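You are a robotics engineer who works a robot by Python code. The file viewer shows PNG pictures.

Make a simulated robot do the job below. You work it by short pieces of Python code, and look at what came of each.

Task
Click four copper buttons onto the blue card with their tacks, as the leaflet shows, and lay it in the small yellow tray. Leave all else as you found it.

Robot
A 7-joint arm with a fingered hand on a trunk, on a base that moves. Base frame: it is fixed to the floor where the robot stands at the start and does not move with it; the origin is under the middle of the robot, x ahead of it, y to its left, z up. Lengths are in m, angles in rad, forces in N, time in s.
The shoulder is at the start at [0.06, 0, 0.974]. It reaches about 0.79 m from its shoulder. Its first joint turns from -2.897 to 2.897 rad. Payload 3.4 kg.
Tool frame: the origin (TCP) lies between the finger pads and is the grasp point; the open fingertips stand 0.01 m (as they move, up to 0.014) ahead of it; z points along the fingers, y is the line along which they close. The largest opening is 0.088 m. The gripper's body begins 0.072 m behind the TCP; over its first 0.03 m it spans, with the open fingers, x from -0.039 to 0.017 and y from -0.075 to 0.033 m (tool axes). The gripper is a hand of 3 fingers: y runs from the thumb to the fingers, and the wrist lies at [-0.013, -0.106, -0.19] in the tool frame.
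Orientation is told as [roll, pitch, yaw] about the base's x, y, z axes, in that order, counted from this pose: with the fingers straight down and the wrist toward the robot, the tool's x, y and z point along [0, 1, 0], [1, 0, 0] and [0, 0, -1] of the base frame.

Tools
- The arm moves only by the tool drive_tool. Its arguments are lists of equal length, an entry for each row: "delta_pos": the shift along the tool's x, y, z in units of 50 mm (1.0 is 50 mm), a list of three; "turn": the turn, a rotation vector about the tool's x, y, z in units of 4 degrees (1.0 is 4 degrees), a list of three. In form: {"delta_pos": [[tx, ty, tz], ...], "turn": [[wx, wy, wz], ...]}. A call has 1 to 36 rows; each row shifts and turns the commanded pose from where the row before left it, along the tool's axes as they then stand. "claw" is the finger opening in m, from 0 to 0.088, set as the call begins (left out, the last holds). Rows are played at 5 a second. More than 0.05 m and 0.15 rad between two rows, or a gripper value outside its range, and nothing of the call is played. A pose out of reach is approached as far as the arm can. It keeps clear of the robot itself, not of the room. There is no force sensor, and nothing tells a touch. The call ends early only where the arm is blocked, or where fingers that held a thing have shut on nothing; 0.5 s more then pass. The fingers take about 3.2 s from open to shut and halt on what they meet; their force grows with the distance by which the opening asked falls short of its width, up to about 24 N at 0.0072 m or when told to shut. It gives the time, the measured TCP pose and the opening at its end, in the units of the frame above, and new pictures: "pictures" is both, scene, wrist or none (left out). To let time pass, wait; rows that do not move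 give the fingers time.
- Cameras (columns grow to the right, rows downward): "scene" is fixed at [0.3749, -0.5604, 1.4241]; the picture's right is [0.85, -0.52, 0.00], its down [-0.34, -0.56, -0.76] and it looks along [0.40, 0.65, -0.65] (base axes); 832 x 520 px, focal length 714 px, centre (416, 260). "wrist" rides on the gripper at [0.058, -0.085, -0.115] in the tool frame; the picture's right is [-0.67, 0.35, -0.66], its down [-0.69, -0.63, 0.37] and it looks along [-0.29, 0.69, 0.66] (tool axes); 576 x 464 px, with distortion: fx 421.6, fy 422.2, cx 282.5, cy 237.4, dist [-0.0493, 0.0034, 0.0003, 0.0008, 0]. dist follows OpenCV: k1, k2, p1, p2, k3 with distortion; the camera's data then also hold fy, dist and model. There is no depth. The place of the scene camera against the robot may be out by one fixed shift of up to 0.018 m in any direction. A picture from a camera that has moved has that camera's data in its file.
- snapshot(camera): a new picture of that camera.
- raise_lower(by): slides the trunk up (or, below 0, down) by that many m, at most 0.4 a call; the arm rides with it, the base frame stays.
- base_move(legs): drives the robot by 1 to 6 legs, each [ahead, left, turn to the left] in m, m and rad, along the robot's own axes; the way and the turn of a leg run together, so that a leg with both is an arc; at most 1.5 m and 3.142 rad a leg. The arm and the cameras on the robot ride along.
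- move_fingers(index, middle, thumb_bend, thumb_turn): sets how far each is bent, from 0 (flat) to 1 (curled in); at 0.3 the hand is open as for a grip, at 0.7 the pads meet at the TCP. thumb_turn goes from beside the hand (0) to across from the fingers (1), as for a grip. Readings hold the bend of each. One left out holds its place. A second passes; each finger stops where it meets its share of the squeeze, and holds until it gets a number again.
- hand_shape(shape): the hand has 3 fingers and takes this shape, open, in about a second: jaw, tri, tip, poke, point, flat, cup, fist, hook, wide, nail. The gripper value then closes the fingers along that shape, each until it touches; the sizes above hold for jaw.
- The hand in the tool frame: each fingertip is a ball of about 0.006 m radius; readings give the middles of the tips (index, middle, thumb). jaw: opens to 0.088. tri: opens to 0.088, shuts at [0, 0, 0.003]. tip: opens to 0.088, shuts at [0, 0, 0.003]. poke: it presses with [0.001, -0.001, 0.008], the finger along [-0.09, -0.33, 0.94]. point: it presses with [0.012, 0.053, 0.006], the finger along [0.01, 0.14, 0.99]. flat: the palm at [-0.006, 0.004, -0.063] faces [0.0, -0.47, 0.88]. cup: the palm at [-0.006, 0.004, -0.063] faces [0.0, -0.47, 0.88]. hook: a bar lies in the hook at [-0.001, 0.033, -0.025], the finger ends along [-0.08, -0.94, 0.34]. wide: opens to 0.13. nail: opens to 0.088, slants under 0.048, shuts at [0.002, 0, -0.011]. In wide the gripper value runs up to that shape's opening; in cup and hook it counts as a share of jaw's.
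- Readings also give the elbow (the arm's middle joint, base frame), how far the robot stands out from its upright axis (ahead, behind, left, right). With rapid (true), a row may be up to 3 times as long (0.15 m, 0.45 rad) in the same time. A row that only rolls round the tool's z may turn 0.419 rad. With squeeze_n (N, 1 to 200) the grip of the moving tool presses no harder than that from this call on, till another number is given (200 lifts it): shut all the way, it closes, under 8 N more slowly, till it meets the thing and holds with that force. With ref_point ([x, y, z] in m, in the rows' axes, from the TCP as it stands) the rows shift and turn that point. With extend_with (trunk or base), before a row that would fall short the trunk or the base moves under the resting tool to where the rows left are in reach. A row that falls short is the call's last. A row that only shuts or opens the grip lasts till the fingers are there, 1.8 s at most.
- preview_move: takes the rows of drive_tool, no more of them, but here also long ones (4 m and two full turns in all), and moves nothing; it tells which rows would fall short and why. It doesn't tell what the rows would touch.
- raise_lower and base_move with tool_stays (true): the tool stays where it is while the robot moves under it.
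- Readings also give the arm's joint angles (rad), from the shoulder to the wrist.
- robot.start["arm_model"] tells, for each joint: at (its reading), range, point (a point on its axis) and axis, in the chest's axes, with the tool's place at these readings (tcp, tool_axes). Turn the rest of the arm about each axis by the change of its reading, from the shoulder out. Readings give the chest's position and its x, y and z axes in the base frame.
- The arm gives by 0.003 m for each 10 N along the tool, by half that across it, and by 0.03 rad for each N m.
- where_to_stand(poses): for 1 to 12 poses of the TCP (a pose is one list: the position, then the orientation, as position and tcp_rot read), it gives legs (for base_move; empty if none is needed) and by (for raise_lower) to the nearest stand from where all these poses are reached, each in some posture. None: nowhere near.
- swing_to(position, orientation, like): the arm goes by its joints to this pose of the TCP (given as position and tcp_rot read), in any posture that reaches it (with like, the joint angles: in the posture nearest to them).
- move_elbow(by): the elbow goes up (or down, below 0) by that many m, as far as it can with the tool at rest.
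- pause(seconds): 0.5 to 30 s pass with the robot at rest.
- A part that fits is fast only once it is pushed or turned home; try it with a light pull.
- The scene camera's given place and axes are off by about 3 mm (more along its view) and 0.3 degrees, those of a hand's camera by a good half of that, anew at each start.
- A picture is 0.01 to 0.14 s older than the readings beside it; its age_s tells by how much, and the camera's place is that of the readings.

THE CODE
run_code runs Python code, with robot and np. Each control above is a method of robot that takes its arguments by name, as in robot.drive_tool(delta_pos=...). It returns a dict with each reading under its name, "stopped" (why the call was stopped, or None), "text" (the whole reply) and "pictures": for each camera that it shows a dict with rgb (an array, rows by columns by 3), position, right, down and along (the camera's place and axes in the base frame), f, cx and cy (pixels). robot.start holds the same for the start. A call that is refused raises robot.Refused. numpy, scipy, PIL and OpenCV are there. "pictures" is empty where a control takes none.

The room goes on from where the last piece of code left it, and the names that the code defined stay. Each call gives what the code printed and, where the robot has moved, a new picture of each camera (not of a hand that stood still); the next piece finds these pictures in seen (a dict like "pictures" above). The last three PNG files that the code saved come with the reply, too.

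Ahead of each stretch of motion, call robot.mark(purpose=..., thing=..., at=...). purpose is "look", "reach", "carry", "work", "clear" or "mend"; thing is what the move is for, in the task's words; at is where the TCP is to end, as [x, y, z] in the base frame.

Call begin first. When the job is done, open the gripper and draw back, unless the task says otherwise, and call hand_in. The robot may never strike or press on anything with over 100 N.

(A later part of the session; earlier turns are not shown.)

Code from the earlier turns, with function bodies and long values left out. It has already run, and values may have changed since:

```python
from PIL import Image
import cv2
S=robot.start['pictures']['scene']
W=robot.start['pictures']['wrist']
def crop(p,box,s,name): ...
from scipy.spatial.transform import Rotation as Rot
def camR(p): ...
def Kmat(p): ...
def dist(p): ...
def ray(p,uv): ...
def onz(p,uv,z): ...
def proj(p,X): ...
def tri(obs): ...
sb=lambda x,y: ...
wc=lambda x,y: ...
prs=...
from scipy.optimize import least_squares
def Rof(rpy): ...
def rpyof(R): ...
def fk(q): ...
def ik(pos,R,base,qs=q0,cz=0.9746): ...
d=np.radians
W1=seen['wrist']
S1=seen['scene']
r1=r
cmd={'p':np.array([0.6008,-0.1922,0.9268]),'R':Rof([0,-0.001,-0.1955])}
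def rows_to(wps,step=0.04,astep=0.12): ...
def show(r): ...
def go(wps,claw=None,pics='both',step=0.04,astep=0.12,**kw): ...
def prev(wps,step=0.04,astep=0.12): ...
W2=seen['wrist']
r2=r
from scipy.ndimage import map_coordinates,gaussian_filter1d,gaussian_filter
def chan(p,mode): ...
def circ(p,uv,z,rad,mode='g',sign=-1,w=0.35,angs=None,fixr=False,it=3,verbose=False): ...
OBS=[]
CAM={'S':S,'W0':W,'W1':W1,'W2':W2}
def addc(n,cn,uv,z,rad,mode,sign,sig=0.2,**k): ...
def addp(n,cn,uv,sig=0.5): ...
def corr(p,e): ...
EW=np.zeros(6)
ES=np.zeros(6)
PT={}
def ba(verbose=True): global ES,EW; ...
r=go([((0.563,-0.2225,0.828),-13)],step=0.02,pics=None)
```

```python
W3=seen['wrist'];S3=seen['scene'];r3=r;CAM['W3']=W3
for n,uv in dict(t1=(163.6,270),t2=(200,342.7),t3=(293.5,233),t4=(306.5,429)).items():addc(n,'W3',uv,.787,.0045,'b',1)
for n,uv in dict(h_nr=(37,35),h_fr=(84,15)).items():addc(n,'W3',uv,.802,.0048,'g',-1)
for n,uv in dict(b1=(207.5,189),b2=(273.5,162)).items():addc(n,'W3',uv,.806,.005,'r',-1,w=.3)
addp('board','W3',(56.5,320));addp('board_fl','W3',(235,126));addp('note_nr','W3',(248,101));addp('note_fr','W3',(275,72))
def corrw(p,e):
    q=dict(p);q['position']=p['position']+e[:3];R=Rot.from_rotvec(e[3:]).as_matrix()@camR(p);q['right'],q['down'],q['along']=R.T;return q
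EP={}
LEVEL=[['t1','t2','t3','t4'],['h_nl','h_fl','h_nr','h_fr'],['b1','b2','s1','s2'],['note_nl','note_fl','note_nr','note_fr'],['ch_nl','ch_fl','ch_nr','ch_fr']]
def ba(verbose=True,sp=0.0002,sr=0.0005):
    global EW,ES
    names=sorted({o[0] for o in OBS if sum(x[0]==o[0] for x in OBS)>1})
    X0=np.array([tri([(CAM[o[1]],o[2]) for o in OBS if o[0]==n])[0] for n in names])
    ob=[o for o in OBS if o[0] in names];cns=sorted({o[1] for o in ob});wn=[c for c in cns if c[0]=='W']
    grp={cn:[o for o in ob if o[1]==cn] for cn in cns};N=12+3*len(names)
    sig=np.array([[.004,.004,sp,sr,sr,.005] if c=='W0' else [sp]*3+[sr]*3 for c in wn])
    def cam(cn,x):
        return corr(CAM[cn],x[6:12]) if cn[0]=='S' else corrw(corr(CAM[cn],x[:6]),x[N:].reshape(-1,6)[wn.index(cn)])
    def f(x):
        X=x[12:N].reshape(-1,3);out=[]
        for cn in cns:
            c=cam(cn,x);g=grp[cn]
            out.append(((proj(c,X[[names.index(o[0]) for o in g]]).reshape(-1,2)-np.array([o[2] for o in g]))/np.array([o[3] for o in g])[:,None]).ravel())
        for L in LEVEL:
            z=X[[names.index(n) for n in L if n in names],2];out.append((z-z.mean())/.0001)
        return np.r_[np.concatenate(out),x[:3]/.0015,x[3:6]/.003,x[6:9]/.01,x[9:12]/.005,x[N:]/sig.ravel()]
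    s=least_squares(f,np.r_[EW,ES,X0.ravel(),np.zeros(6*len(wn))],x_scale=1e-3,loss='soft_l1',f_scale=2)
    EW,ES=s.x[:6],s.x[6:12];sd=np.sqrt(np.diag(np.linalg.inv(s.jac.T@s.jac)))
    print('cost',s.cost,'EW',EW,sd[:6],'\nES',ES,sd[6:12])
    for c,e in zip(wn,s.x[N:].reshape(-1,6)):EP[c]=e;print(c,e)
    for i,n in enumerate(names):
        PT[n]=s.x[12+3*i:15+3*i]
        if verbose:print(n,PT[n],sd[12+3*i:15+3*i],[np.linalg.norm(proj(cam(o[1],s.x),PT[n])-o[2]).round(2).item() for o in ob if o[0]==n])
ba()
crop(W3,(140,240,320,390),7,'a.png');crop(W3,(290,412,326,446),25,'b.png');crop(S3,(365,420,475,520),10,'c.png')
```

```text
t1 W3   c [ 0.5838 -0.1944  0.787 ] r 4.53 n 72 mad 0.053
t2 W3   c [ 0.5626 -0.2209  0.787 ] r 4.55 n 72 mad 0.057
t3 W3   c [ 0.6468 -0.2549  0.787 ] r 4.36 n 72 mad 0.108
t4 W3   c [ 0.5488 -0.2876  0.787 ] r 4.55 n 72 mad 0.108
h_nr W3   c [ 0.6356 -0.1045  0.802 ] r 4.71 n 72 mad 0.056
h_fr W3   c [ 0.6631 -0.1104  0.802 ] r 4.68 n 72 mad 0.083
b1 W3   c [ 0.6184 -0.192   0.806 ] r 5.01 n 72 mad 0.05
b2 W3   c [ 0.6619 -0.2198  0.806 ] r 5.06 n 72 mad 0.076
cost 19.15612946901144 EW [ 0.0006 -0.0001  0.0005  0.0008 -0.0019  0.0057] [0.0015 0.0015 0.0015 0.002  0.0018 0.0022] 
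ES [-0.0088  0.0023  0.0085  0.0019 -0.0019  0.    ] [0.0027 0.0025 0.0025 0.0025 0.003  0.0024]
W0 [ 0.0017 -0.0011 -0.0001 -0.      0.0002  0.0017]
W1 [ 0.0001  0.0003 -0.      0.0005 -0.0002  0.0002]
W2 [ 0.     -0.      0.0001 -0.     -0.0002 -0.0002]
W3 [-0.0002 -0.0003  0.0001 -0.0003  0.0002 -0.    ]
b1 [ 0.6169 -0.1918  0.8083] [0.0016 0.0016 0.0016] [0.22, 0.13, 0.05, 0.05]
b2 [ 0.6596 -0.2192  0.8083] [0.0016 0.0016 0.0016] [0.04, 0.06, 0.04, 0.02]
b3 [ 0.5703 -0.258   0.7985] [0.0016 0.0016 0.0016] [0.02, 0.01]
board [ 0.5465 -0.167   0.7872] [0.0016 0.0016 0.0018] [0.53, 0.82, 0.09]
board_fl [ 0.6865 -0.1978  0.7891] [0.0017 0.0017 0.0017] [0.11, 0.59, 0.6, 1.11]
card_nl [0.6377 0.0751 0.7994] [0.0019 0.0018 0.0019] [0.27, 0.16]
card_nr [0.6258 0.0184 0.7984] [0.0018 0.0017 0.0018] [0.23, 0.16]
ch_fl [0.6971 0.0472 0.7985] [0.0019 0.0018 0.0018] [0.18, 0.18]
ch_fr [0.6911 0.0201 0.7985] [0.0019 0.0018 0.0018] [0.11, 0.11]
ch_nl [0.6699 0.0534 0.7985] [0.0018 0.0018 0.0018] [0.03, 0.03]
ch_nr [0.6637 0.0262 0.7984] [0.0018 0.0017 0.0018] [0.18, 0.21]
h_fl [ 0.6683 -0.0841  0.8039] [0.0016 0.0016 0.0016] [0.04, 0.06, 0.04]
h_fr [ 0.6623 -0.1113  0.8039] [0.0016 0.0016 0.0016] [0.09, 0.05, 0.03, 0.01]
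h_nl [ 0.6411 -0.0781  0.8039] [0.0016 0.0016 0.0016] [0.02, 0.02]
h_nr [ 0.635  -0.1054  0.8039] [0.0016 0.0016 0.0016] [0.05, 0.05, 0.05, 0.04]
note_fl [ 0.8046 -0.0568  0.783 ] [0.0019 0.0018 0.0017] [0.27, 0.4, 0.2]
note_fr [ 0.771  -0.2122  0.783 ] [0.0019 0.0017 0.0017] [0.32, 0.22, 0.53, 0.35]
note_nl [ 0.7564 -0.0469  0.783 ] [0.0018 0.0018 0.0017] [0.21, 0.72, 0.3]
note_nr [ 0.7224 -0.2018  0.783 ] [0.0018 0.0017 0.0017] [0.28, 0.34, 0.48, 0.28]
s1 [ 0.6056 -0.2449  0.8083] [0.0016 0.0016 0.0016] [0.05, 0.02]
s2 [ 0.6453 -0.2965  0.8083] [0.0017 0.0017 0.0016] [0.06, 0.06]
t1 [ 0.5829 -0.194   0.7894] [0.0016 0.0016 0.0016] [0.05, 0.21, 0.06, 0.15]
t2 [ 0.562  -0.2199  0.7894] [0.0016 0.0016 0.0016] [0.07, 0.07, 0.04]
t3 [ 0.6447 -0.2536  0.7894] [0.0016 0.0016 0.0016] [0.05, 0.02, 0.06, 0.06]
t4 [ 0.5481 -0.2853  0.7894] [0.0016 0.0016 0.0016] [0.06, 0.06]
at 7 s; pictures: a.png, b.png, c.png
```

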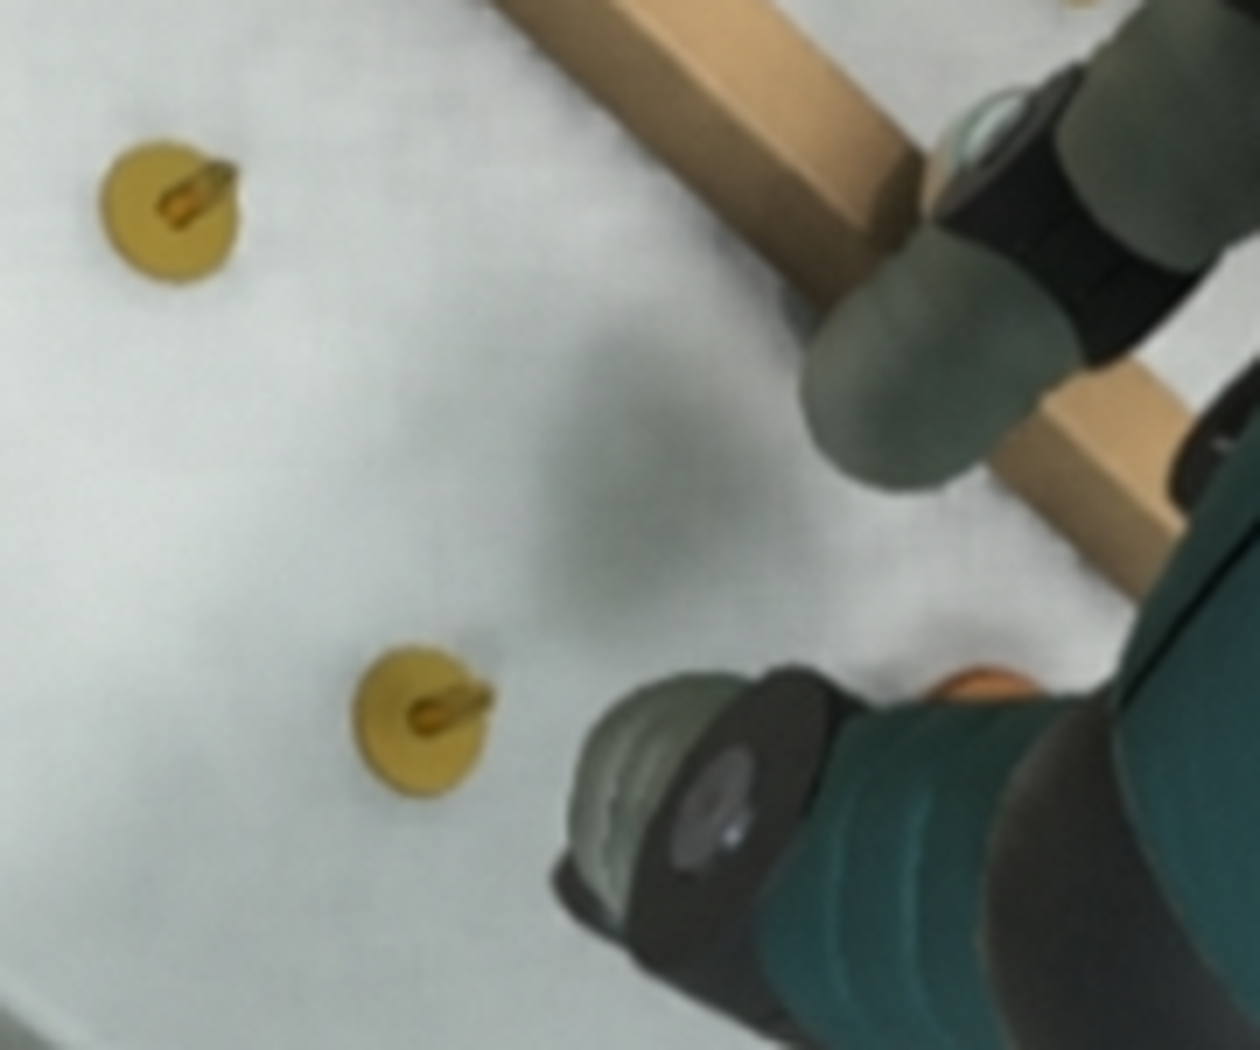

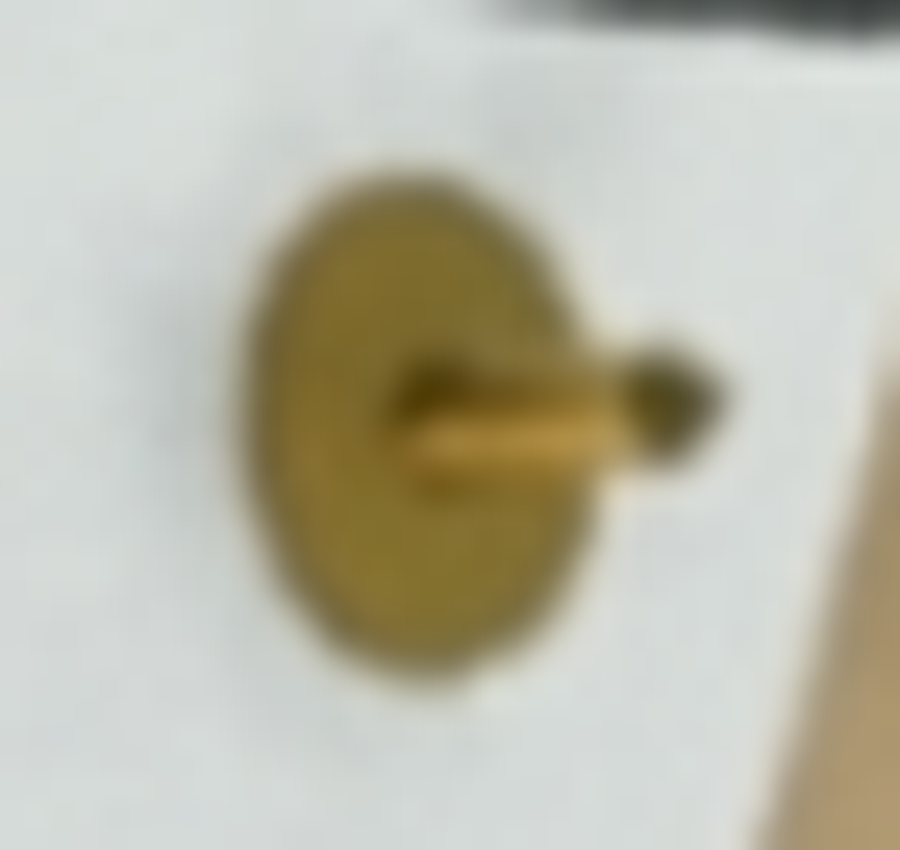

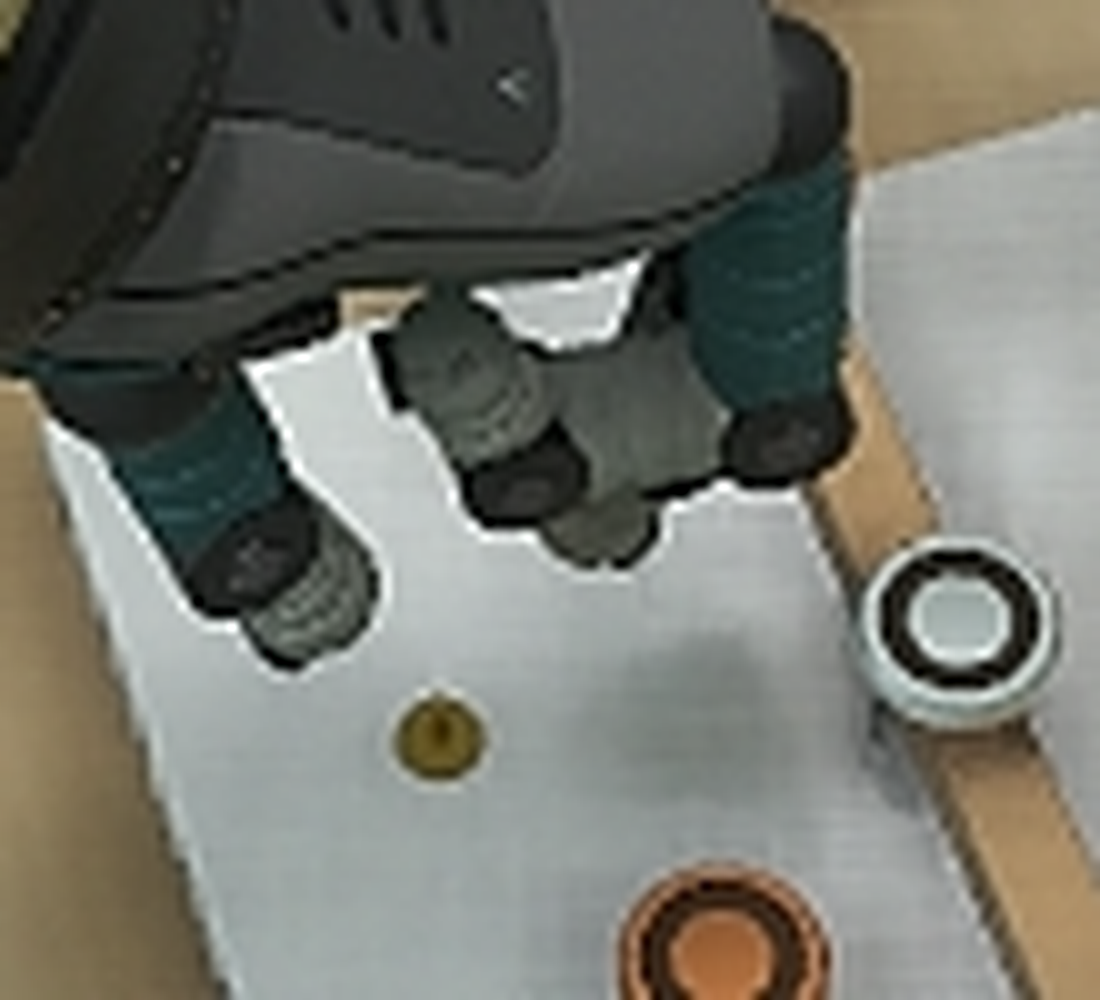

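```python
def CW(p):return corr(p,EW)
def CS(p):return corr(p,ES)
def height(p,xy,uv):
    s=least_squares(lambda z:proj(p,[xy[0],xy[1],z[0]])-uv,[0.8],x_scale=1e-3);return s.x[0].round(4),s.fun.round(1)
print('tip',height(CW(W3),PT['t4'],(318.6,427.5)),'cone start',height(CW(W3),PT['t4'],(315.6,427.8)),'root',height(CW(W3),PT['t4'],(307,428.5)))
print(height(CW(W3),PT['t2'],(140+494/7-.5,240+693/7-.5)),height(CW(W3),PT['t1'],(140+237/7-.5,240+165/7-.5)))
# camera in tool
L=[(W,robot.start),(W1,r1),(W2,r2),(W3,r3)]
Rs=[];ts=[]
for p,rr in L:
    pp,RR,_=fk(rr['joint angles']);C=np.array(rr['chest axes']).T
    for P,R in [(np.array(rr['position']),Rof(rr['tcp_rot'])),(C@pp+rr['chest position'],C@RR)]:
        Rs.append(R.T@camR(p));ts.append(camR(p).T@(P-p['position']))
print(np.array(ts))
RTC=Rot.from_matrix(np.array(Rs)).mean().as_matrix();print(RTC.T,-RTC@np.mean(ts,0))
TTC=np.array([0.0583,-0.085,-0.1152])
def tool(p):
    U,_,Vt=np.linalg.svd(camR(p));R=U@Vt@RTC.T;return p['position']-R@TTC,R
for p,rr in L:
    P,R=tool(p);print(P,rpyof(R),rr['position'],rr['tcp_rot'])
def TC(p):
    q=dict(p);q['position']=TTC;q['right'],q['down'],q['along']=RTC.T;return corr(q,EW)
def over(p,box,s,name,curves=[],pts=[]):
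    im=Image.fromarray(p['rgb']).crop(box);im=np.array(im.resize((int(im.width*s),int(im.height*s)),Image.BICUBIC))
    T=lambda uv:(np.atleast_2d(uv)+.5-box[:2])*s
    for c in curves:
        for u in T(proj(p,c)):cv2.circle(im,tuple(int(v) for v in u),1,(255,0,0),-1)
    for X in pts:cv2.drawMarker(im,tuple(int(v) for v in T(proj(p,X))[0]),(255,0,255),0,9,1)
    Image.fromarray(im).save(name)
AA=np.linspace(0,2*np.pi,40,endpoint=False)
def ring(c,r,n=(0,0,1)):
    n=np.array(n,float);n/=np.linalg.norm(n);a=np.cross(n,[1,0.1,0]);a/=np.linalg.norm(a);b=np.cross(n,a)
    return np.array(c)+r*(np.cos(AA)[:,None]*a+np.sin(AA)[:,None]*b)
def ball(p,c,r=0.006):return ring(c,r,np.array(c)-p['position'])
t=TC(W3);ft=np.array(r3['fingertips'])
over(t,(200,250,320,390),8,'a.png',[ball(t,ft[0]),ball(t,ft[2])],[ft[0],ft[2],(0,0,0)])
P,R=tool(W3);s=CS(S3);fw=P+ft@R.T
over(s,(365,420,475,520),10,'b.png',[ball(s,x) for x in fw],fw)
P,R=tool(W1);s=CS(S1);fw=P+np.array(r1['fingertips'])@R.T
over(s,(350,310,510,400),8,'c.png',[ball(s,x) for x in fw],fw)
```

```text
tip (np.float64(0.797), array([0.1, 0.6])) cone start (np.float64(0.7951), array([0.1, 0.6])) root (np.float64(0.7895), array([0.1, 0.8]))
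(np.float64(0.7973), array([0.3, 0.9])) (np.float64(0.7978), array([0.7, 1.1]))
[[-0.007   0.0296  0.1533]
 [-0.0071  0.0278  0.1527]
 [-0.0065  0.0284  0.1511]
 [-0.0067  0.028   0.1514]
 [-0.0079  0.0295  0.1517]
 [-0.0057  0.0289  0.1518]
 [-0.0078  0.0299  0.1518]
 [-0.0056  0.0289  0.1514]]
[[-0.6694  0.3488 -0.6559]
 [-0.6862 -0.6287  0.366 ]
 [-0.2847  0.6951  0.6602]] [ 0.0585 -0.0851 -0.1153]
[ 0.3959 -0.0931  0.9272] [ 0.0001 -0.0004 -0.0016] [0.3964, -0.0941, 0.9258] [0.0, -0.001, 0.0]
[ 0.6011 -0.1925  0.9265] [-0.0013 -0.0022 -0.1949] [0.601, -0.1923, 0.9273] [-0.002, -0.004, -0.194]
[ 0.5471 -0.2596  0.8678] [-0.0061 -0.0032 -0.2277] [0.5463, -0.2592, 0.8669] [-0.005, -0.003, -0.226]
[ 0.5649 -0.2227  0.8266] [-0.0059 -0.0031 -0.2283] [0.5639, -0.2226, 0.8255] [-0.007, -0.003, -0.229]
at 7 s; pictures: a.png, b.png, c.png
```

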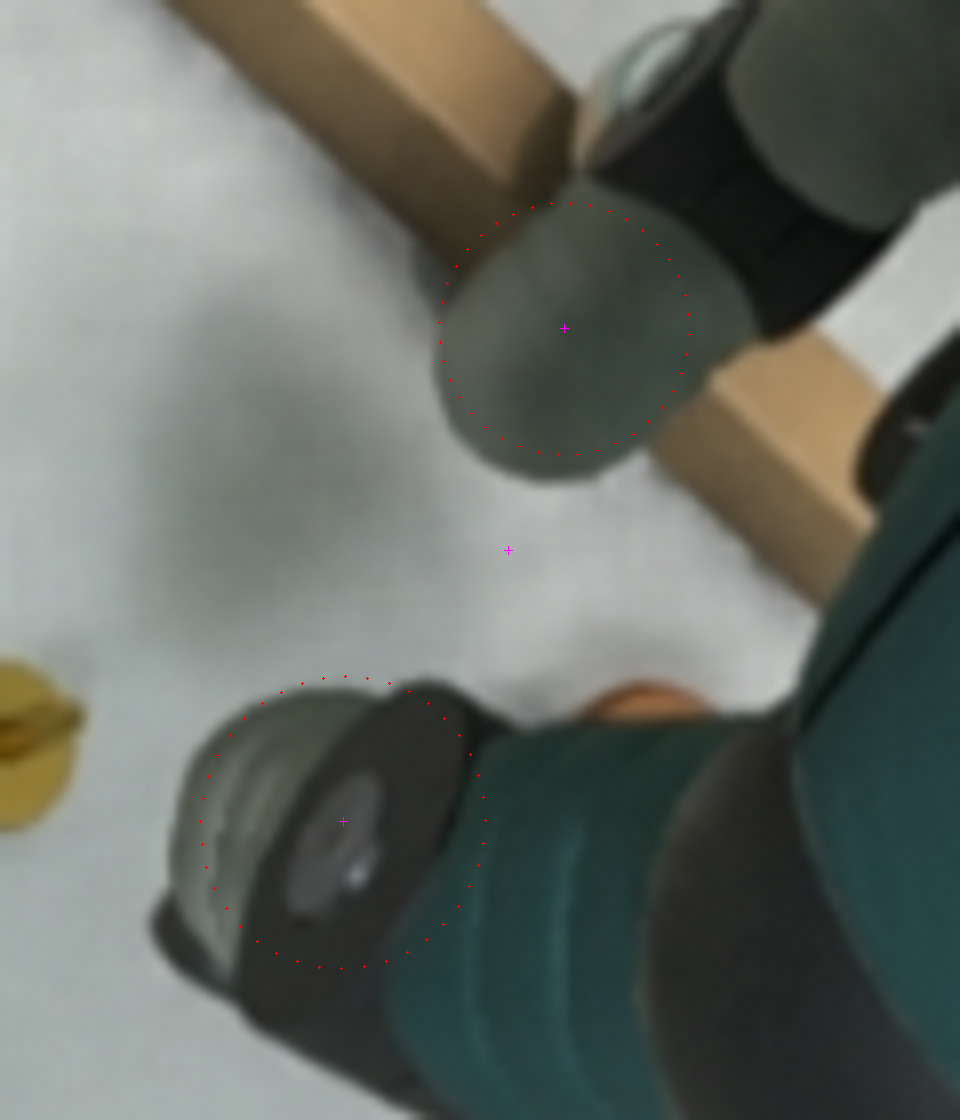

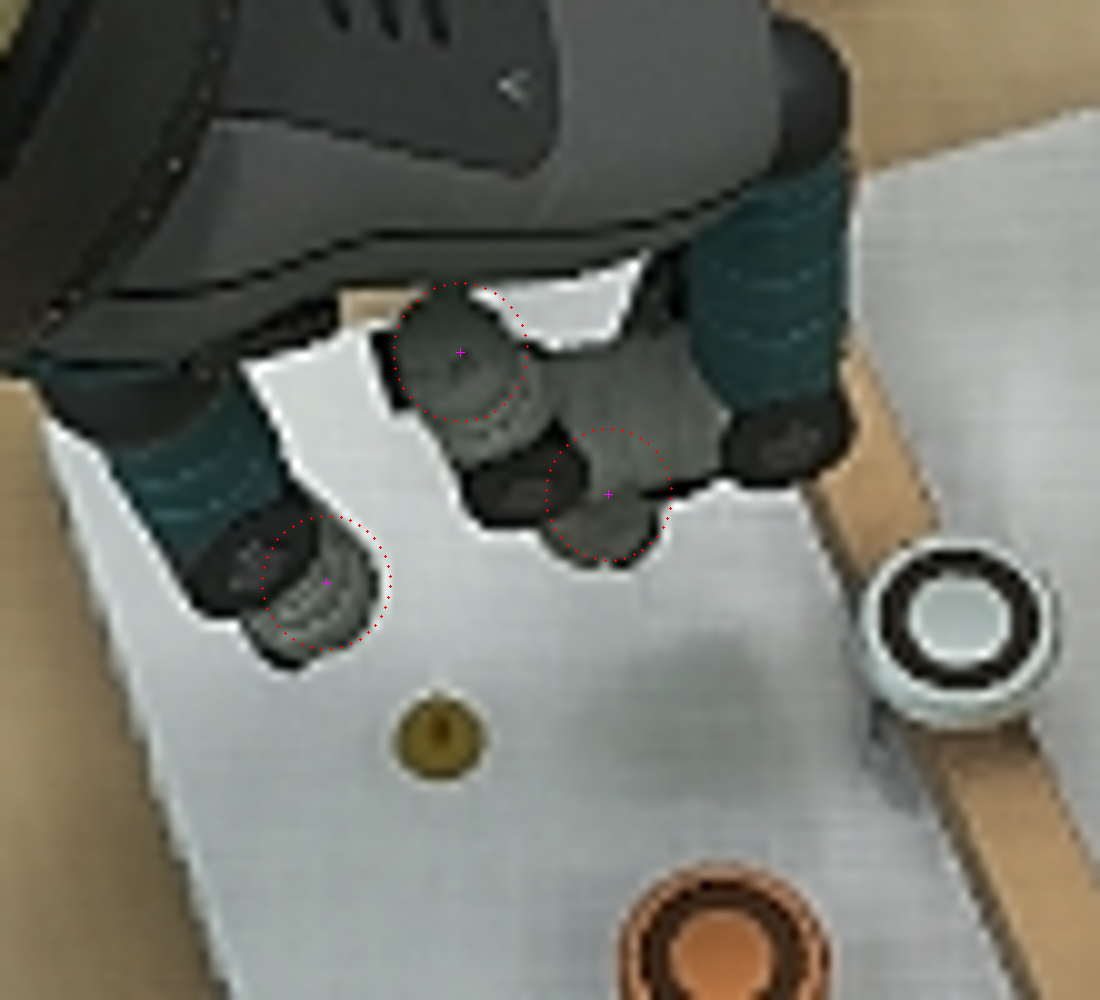

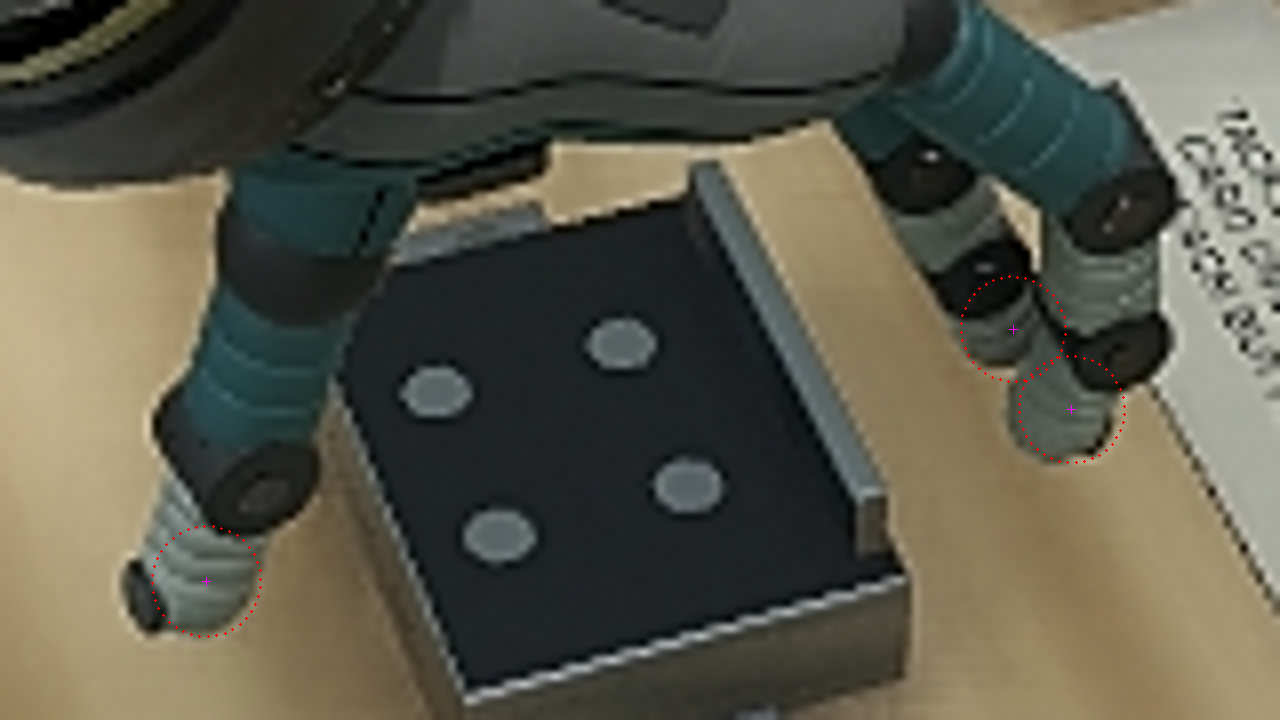

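```python
dl=np.array([0.0011,-0.00025,0.00055])
EW[:3]+=camR(W3).T@dl;ES[:3]+=camR(S).T@dl
for n in PT:PT[n]=PT[n]+dl
EWp=EW.copy()
ZB=PT['t2'][2]-0.0008;ZJ=PT['h_nl'][2];print(ZB,ZJ)
def snap():
    return robot.snapshot(camera='wrist')['pictures']['wrist']
def snaps():
    return robot.snapshot(camera='scene')['pictures']['scene']
def sync(p=None):
    p=snap() if p is None else p
    P,R=tool(p);print('actual',P,rpyof(R),'minus cmd',(P-cmd['p'])*1e3);cmd['p'],cmd['R']=P,R;return p
def Rz(y):return Rof([0,0,d(y)])
sync(W3)
G=np.array([0.0009,-0.0004,0.0024])
tgt=np.r_[PT['t2'][:2],ZB+0.0095]-Rz(-13)@G
robot.mark(purpose='reach',thing='tack',at=(tgt-[0,0,0.0025]).tolist())
r=go([(tgt+[0,0,0.006],-13,0.012),(tgt,-13,0.003)],pics=None)
W4=sync();t=TC(W4);ft=np.array(r['fingertips'])
P,R=tool(W4);c=CW(W4);fw=P+ft@R.T
over(c,(200,260,320,390),8,'a.png',[ball(c,fw[0]),ball(c,fw[2]),ring(PT['t2'],.0045)],[fw[0],fw[2],PT['t2']+[0,0,.008]])
print('tack in tool',R.T@(PT['t2']-P))
crop(snaps(),(365,430,475,520),10,'b.png')
```

```text
0.7891249281357692 0.8044240110729581
actual [ 0.5649 -0.2227  0.8266] [-0.0059 -0.0031 -0.2283] minus cmd [ 1.8886 -0.1627 -1.3948]
t 7.8 stop None pos [0.5615, -0.2201, 0.8019] rot [0.005, 0.001, -0.229] open 0.0177 
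  cmd [ 0.5632 -0.2211  0.801 ] [ 0.      0.     -0.2269] tips [[0.0014, 0.0136, 0.0024], [-0.0065, -0.0033, -0.0393], [0.0004, -0.0148, 0.0018]] 
  q [0.209, 0.042, -0.41, 2.524, 1.52, 0.356, -1.993] chest [0.2297, -0.0218, 0.9745]
actual [ 0.562 -0.22   0.801] [ 0.0066  0.001  -0.2281] minus cmd [-1.2698  1.1074  0.0058]
tack in tool [0.     0.0011 0.0111]
at 8 s; pictures: scene, wrist, a.png, b.png
```

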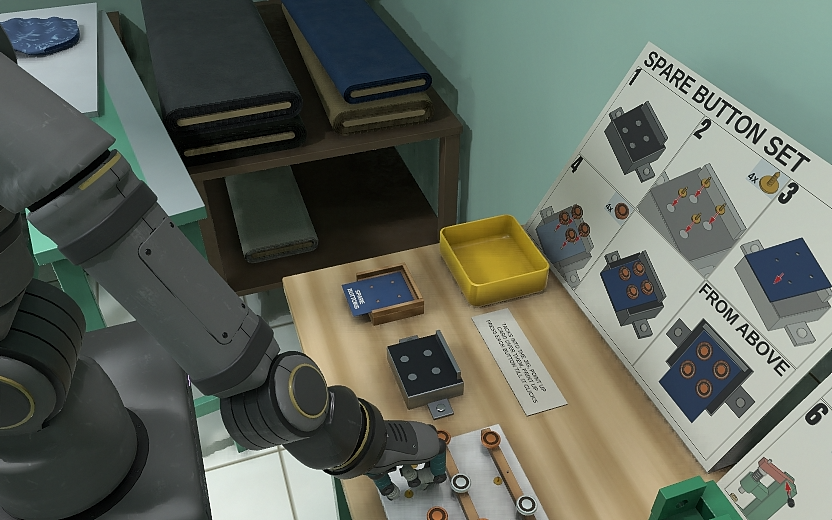

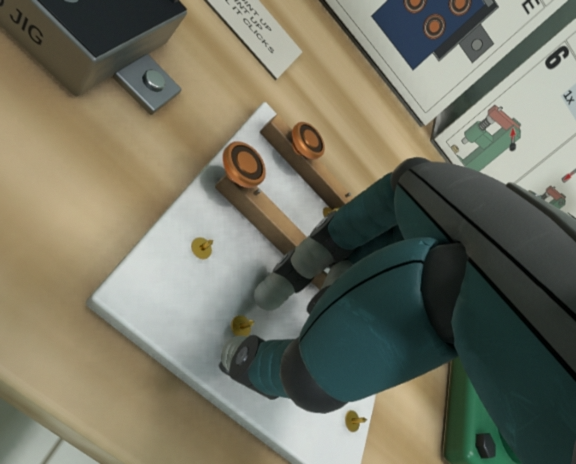

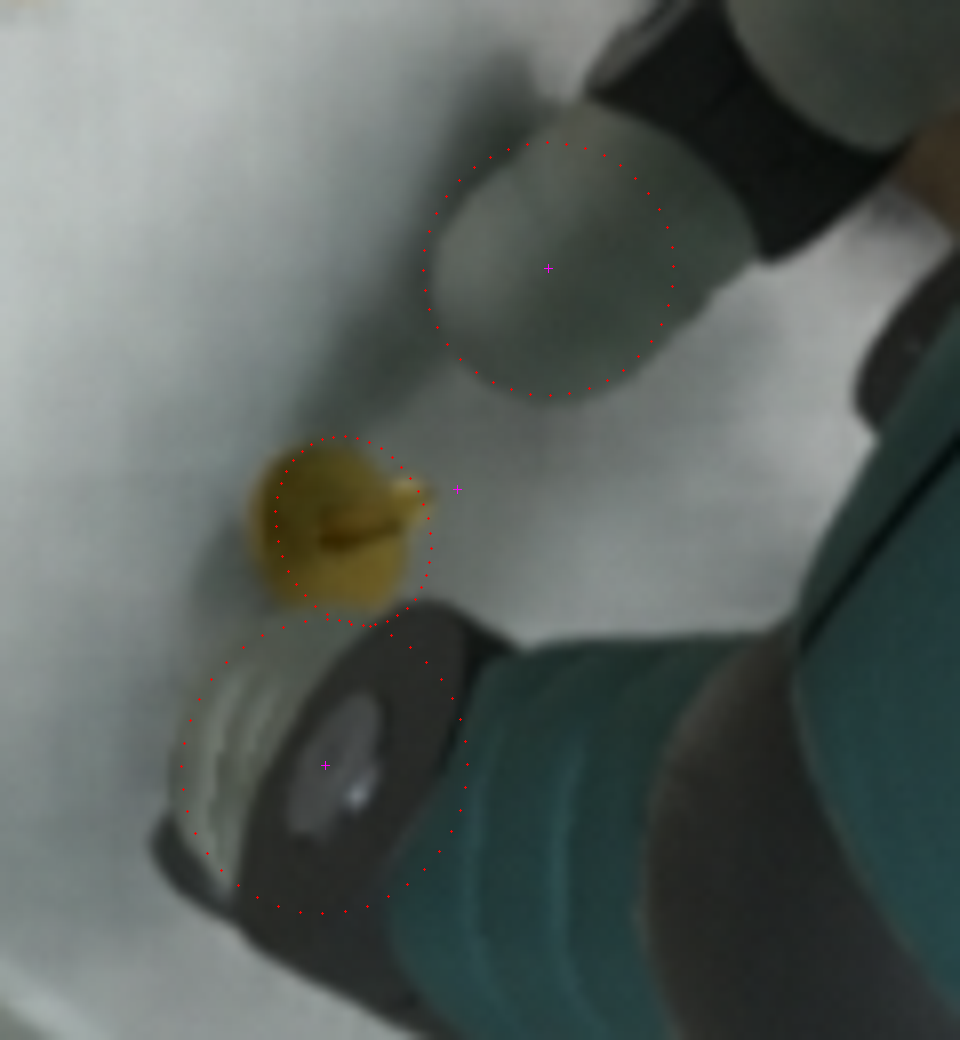

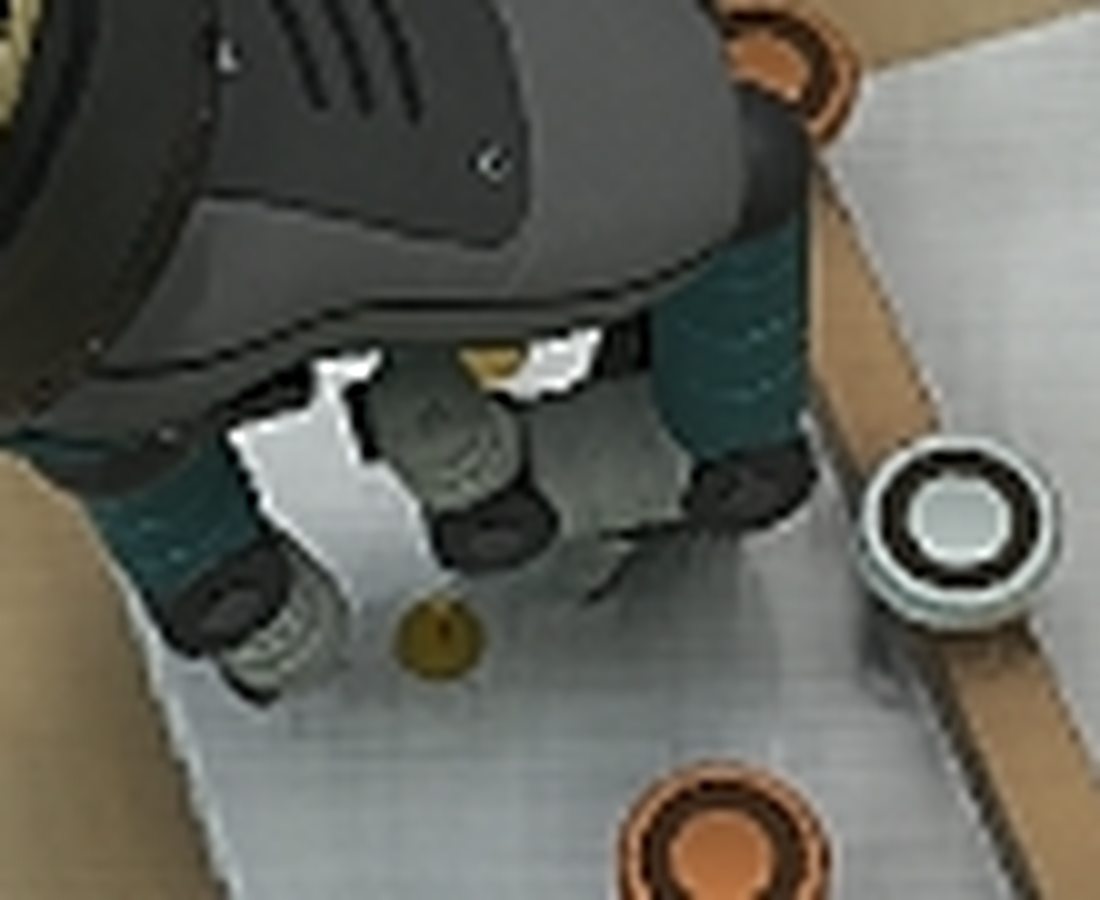

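```python
CAM['W4']=W4;r4=r;S4=seen['scene']
for n in ['t1','t4']:addc(n,'W4',proj(CW(W4),PT[n]),.789,.0045,'b',1)
addc('t2','W4',(241,326),.789,.0045,'y',-1,sig=.4)
for n in ['b1','b2']:addc(n,'W4',proj(CW(W4),PT[n])-[2,0],.808,.005,'r',-1,w=.3)
addp('note_nr','W4',(276.5,78.5));addp('note_fr','W4',(301.5,53));addp('board','W4',(89.5,299));addp('board_fl','W4',(265,101.5))
PTold=dict(PT)
ba(sp=0.0005,sr=0.002)
```

```text
t1 W4   c [ 0.5816 -0.1929  0.789 ] r 4.44 n 72 mad 0.058
t4 W4   c [ 0.5471 -0.2842  0.789 ] r 4.48 n 72 mad 0.107
t2 W4   c [ 0.5608 -0.2188  0.789 ] r 4.46 n 72 mad 0.145
b1 W4   c [ 0.615  -0.1905  0.808 ] r 4.86 n 72 mad 0.046
b2 W4   c [ 0.6575 -0.2177  0.808 ] r 4.92 n 72 mad 0.098
cost 19.425816963011453 EW [ 0.0003 -0.0001  0.0002  0.0008 -0.0007  0.003 ] [0.0015 0.0015 0.0015 0.0022 0.002  0.0023] 
ES [-0.0081 -0.0003  0.004  -0.0008 -0.0024 -0.0008] [0.0028 0.0027 0.0035 0.0027 0.0032 0.0025]
W0 [ 0.0009  0.0001 -0.0002  0.0002  0.001   0.0008]
W1 [ 0.0002  0.0007  0.0001  0.0016 -0.0011 -0.0001]
W2 [-0.      0.      0.0001 -0.     -0.0001 -0.0012]
W3 [-0.0002 -0.0002 -0.0003  0.0003  0.0006 -0.0003]
W4 [ 0.     -0.0005  0.0003 -0.001  -0.001   0.001 ]
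b1 [ 0.6176 -0.1919  0.8069] [0.0017 0.0016 0.0018] [0.17, 0.12, 0.06, 0.06, 0.05]
b2 [ 0.6606 -0.2194  0.8069] [0.0018 0.0017 0.0018] [0.05, 0.03, 0.04, 0.08, 0.11]
b3 [ 0.5707 -0.2587  0.7971] [0.0016 0.0017 0.0018] [0.03, 0.02]
board [ 0.5464 -0.1669  0.7854] [0.0016 0.0016 0.0019] [0.66, 0.47, 0.47, 0.53]
board_fl [ 0.6878 -0.1978  0.7874] [0.0019 0.0017 0.0019] [0.09, 0.57, 0.51, 1.15, 0.08]
card_nl [0.6381 0.0768 0.7976] [0.0021 0.0021 0.0021] [0.18, 0.11]
card_nr [0.6262 0.0198 0.7966] [0.002  0.0019 0.002 ] [0.19, 0.13]
ch_fl [0.698  0.0488 0.7965] [0.0021 0.002  0.0019] [0.21, 0.14]
ch_fr [0.692  0.0216 0.7965] [0.0021 0.0019 0.0019] [0.17, 0.16]
ch_nl [0.6706 0.055  0.7965] [0.002  0.002  0.0019] [0.08, 0.04]
ch_nr [0.6644 0.0277 0.7965] [0.002  0.0019 0.0019] [0.2, 0.23]
h_fl [ 0.6693 -0.0833  0.8022] [0.0018 0.0017 0.0018] [0.04, 0.07, 0.03]
h_fr [ 0.6633 -0.1107  0.8022] [0.0018 0.0016 0.0018] [0.09, 0.06, 0.04, 0.02]
h_nl [ 0.6418 -0.0773  0.8022] [0.0018 0.0017 0.0018] [0.02, 0.02]
h_nr [ 0.6358 -0.1047  0.8022] [0.0017 0.0016 0.0018] [0.05, 0.06, 0.09, 0.06]
note_fl [ 0.8066 -0.0557  0.7811] [0.0024 0.0019 0.0019] [0.19, 0.49, 0.24]
note_fr [ 0.773  -0.2126  0.7811] [0.0023 0.0018 0.0019] [0.58, 0.24, 0.29, 0.68, 1.08]
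note_nl [ 0.758  -0.0457  0.7811] [0.0022 0.0018 0.0019] [0.29, 0.55, 0.22]
note_nr [ 0.7241 -0.202   0.7811] [0.002  0.0017 0.0019] [0.3, 0.18, 0.49, 0.23, 0.1]
s1 [ 0.6062 -0.2454  0.8069] [0.0017 0.0017 0.0018] [0.04, 0.02]
s2 [ 0.6464 -0.2974  0.8069] [0.0018 0.0018 0.0018] [0.03, 0.02]
t1 [ 0.5833 -0.1941  0.7879] [0.0016 0.0016 0.0018] [0.02, 0.19, 0.04, 0.08, 0.08]
t2 [ 0.5622 -0.2203  0.7879] [0.0016 0.0016 0.0018] [0.06, 0.07, 0.03, 0.13]
t3 [ 0.6457 -0.2542  0.7879] [0.0018 0.0017 0.0018] [0.06, 0.09, 0.09, 0.07]
t4 [ 0.5483 -0.2863  0.7879] [0.0016 0.0017 0.0018] [0.04, 0.07, 0.04]
at 8 s; pictures: none, as the robot has not moved
```

```python
EW=EWp.copy();EW[3:]=[0.0008,-0.0015,0.0045]
def intool(p,uv,z):return onz(TC(p),uv,z)
u=[o[2] for o in OBS if o[0]=='t2' and o[1]=='W4'][0]
x=intool(W4,u,0.0122);print(u,x)
def sync(p=None):
    p=snap() if p is None else p
    P,R=tool(p);print('actual',P,rpyof(R),'minus cmd',(P-cmd['p'])*1e3);cmd['p']=P;return p
tgt=cmd['p']+Rz(-13)@np.r_[x[:2]-G[:2],0];tgt[2]=0.7971
r=go([(tgt,None,0.002)],pics=None)
W5=sync()
crop(W5,(200,260,320,390),8,'a.png');crop(snaps(),(365,430,475,520),10,'b.png')
```

```text
[240.5313 326.3163] [0.0005 0.0007 0.0122]
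t 8.7 stop None pos [0.5634, -0.2211, 0.7985] rot [0.005, 0.001, -0.229] open 0.0176 
  cmd [ 0.563  -0.2207  0.7971] [ 0.0066  0.001  -0.2281] tips [[0.0015, 0.0131, 0.0036], [-0.0065, -0.0033, -0.0393], [0.0004, -0.0148, 0.0018]] 
  q [0.209, 0.065, -0.407, 2.519, 1.566, 0.361, -2.033] chest [0.2295, -0.0217, 0.9746]
actual [ 0.5621 -0.2218  0.7981] [ 0.0048  0.0027 -0.2305] minus cmd [-0.941  -1.1178  0.9965]
at 9 s; pictures: scene, wrist, a.png, b.png
```

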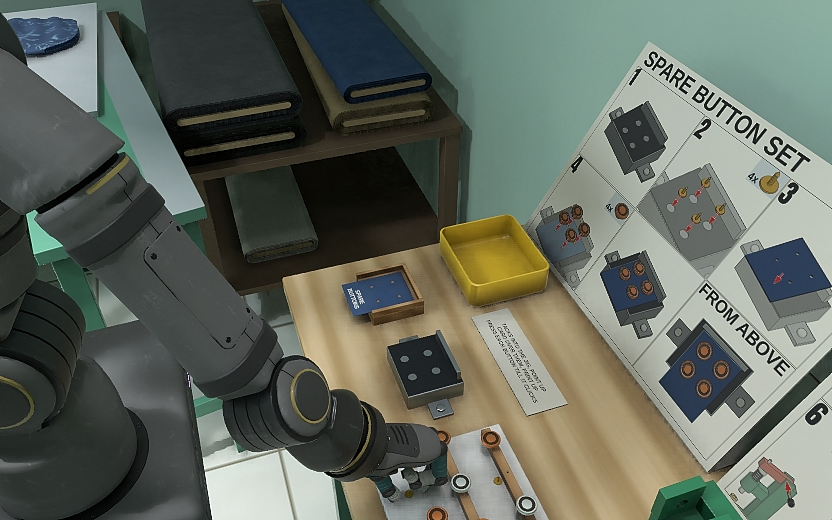

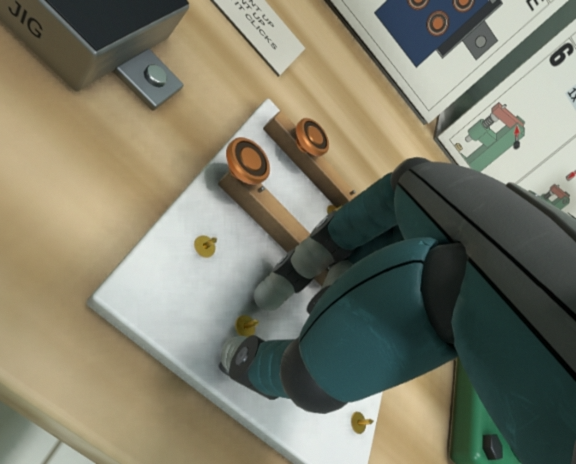

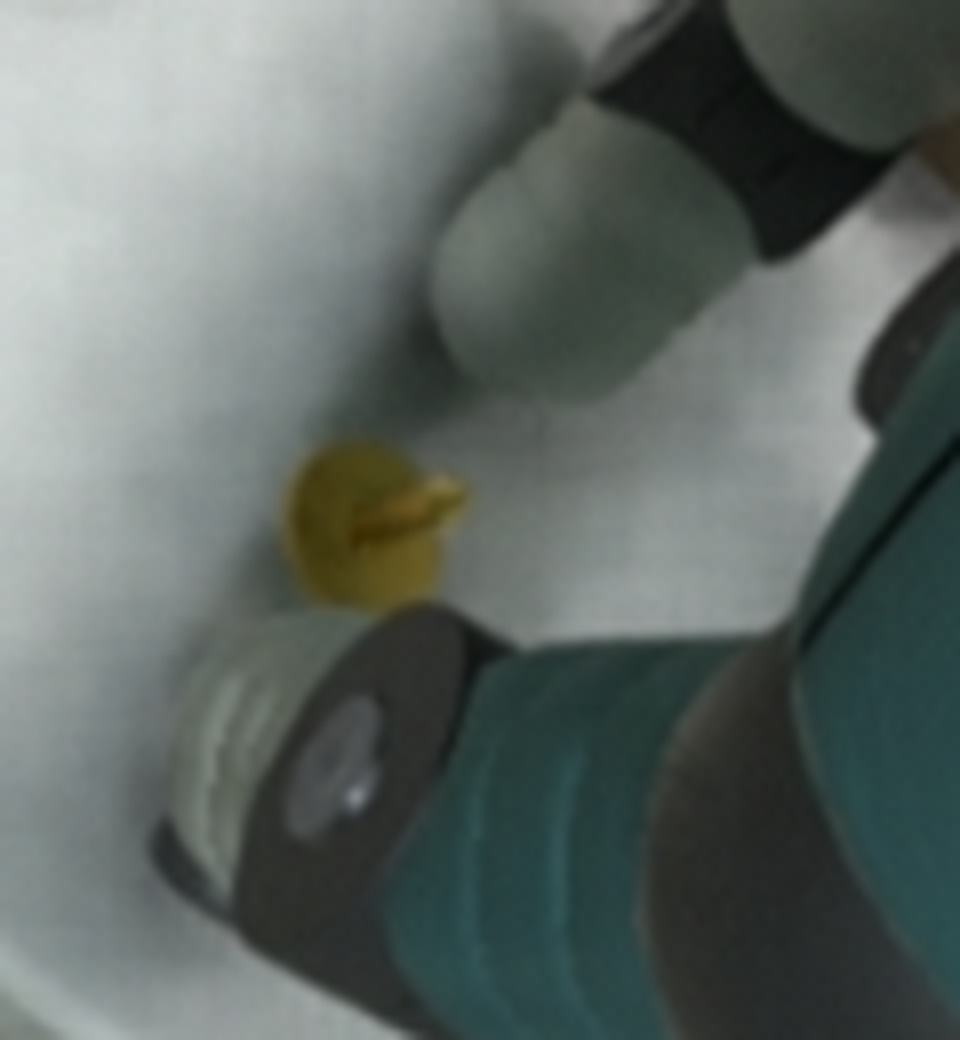

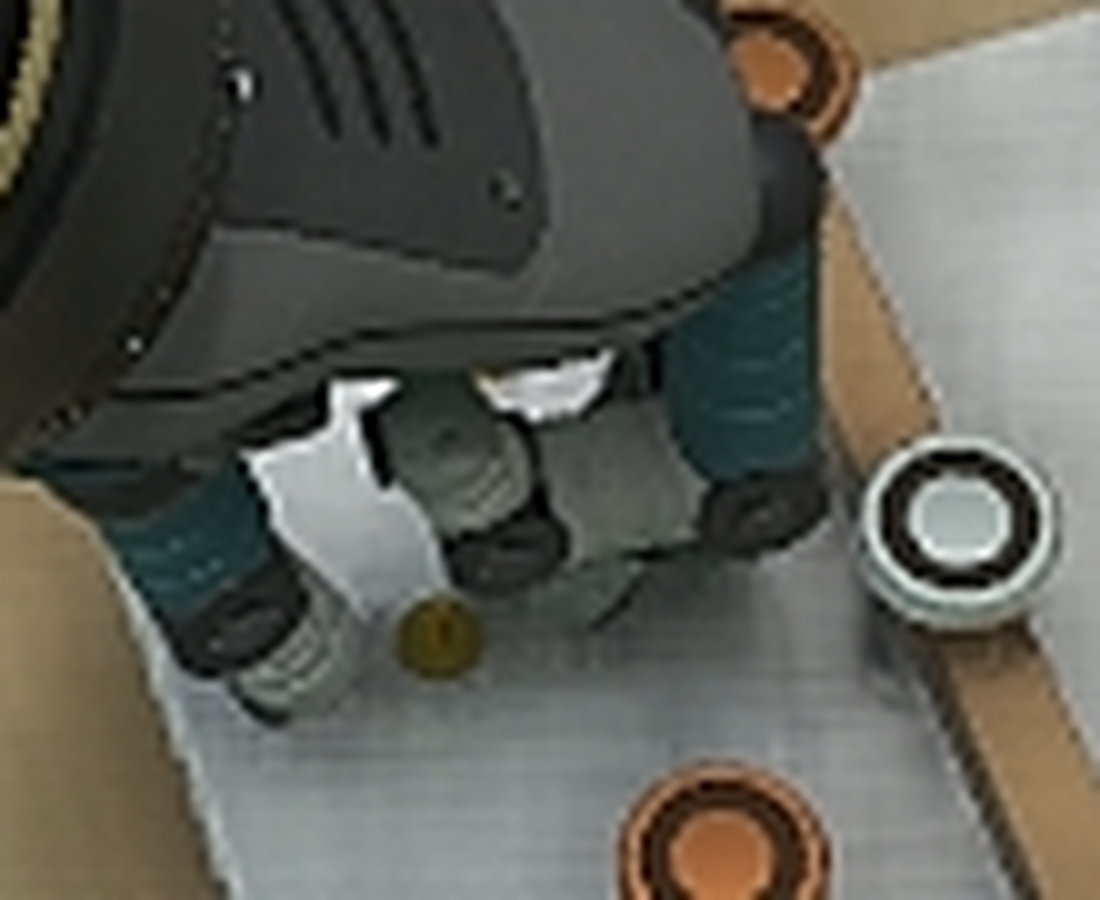

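```python
r=go([(cmd['p'],None)],claw=0,squeeze_n=5,pics=None)
W6=sync()
crop(W6,(200,260,320,390),8,'a.png');crop(snaps(),(365,430,475,520),10,'b.png')
```

```text
t 10.3 stop None pos [0.5637, -0.2212, 0.7984] rot [0.005, 0.001, -0.229] open 0.0 
  cmd [ 0.5621 -0.2218  0.7981] [ 0.0066  0.001  -0.2281] tips [[0.0011, 0.0024, 0.0032], [-0.0074, -0.0031, -0.0447], [0.0004, -0.0044, 0.0021]] 
  q [0.209, 0.065, -0.407, 2.519, 1.567, 0.361, -2.035] chest [0.2296, -0.0218, 0.9745]
actual [ 0.5623 -0.2219  0.798 ] [ 0.0048  0.0022 -0.2305] minus cmd [ 0.2543 -0.1079 -0.0623]
at 10 s; pictures: scene, wrist, a.png, b.png
```

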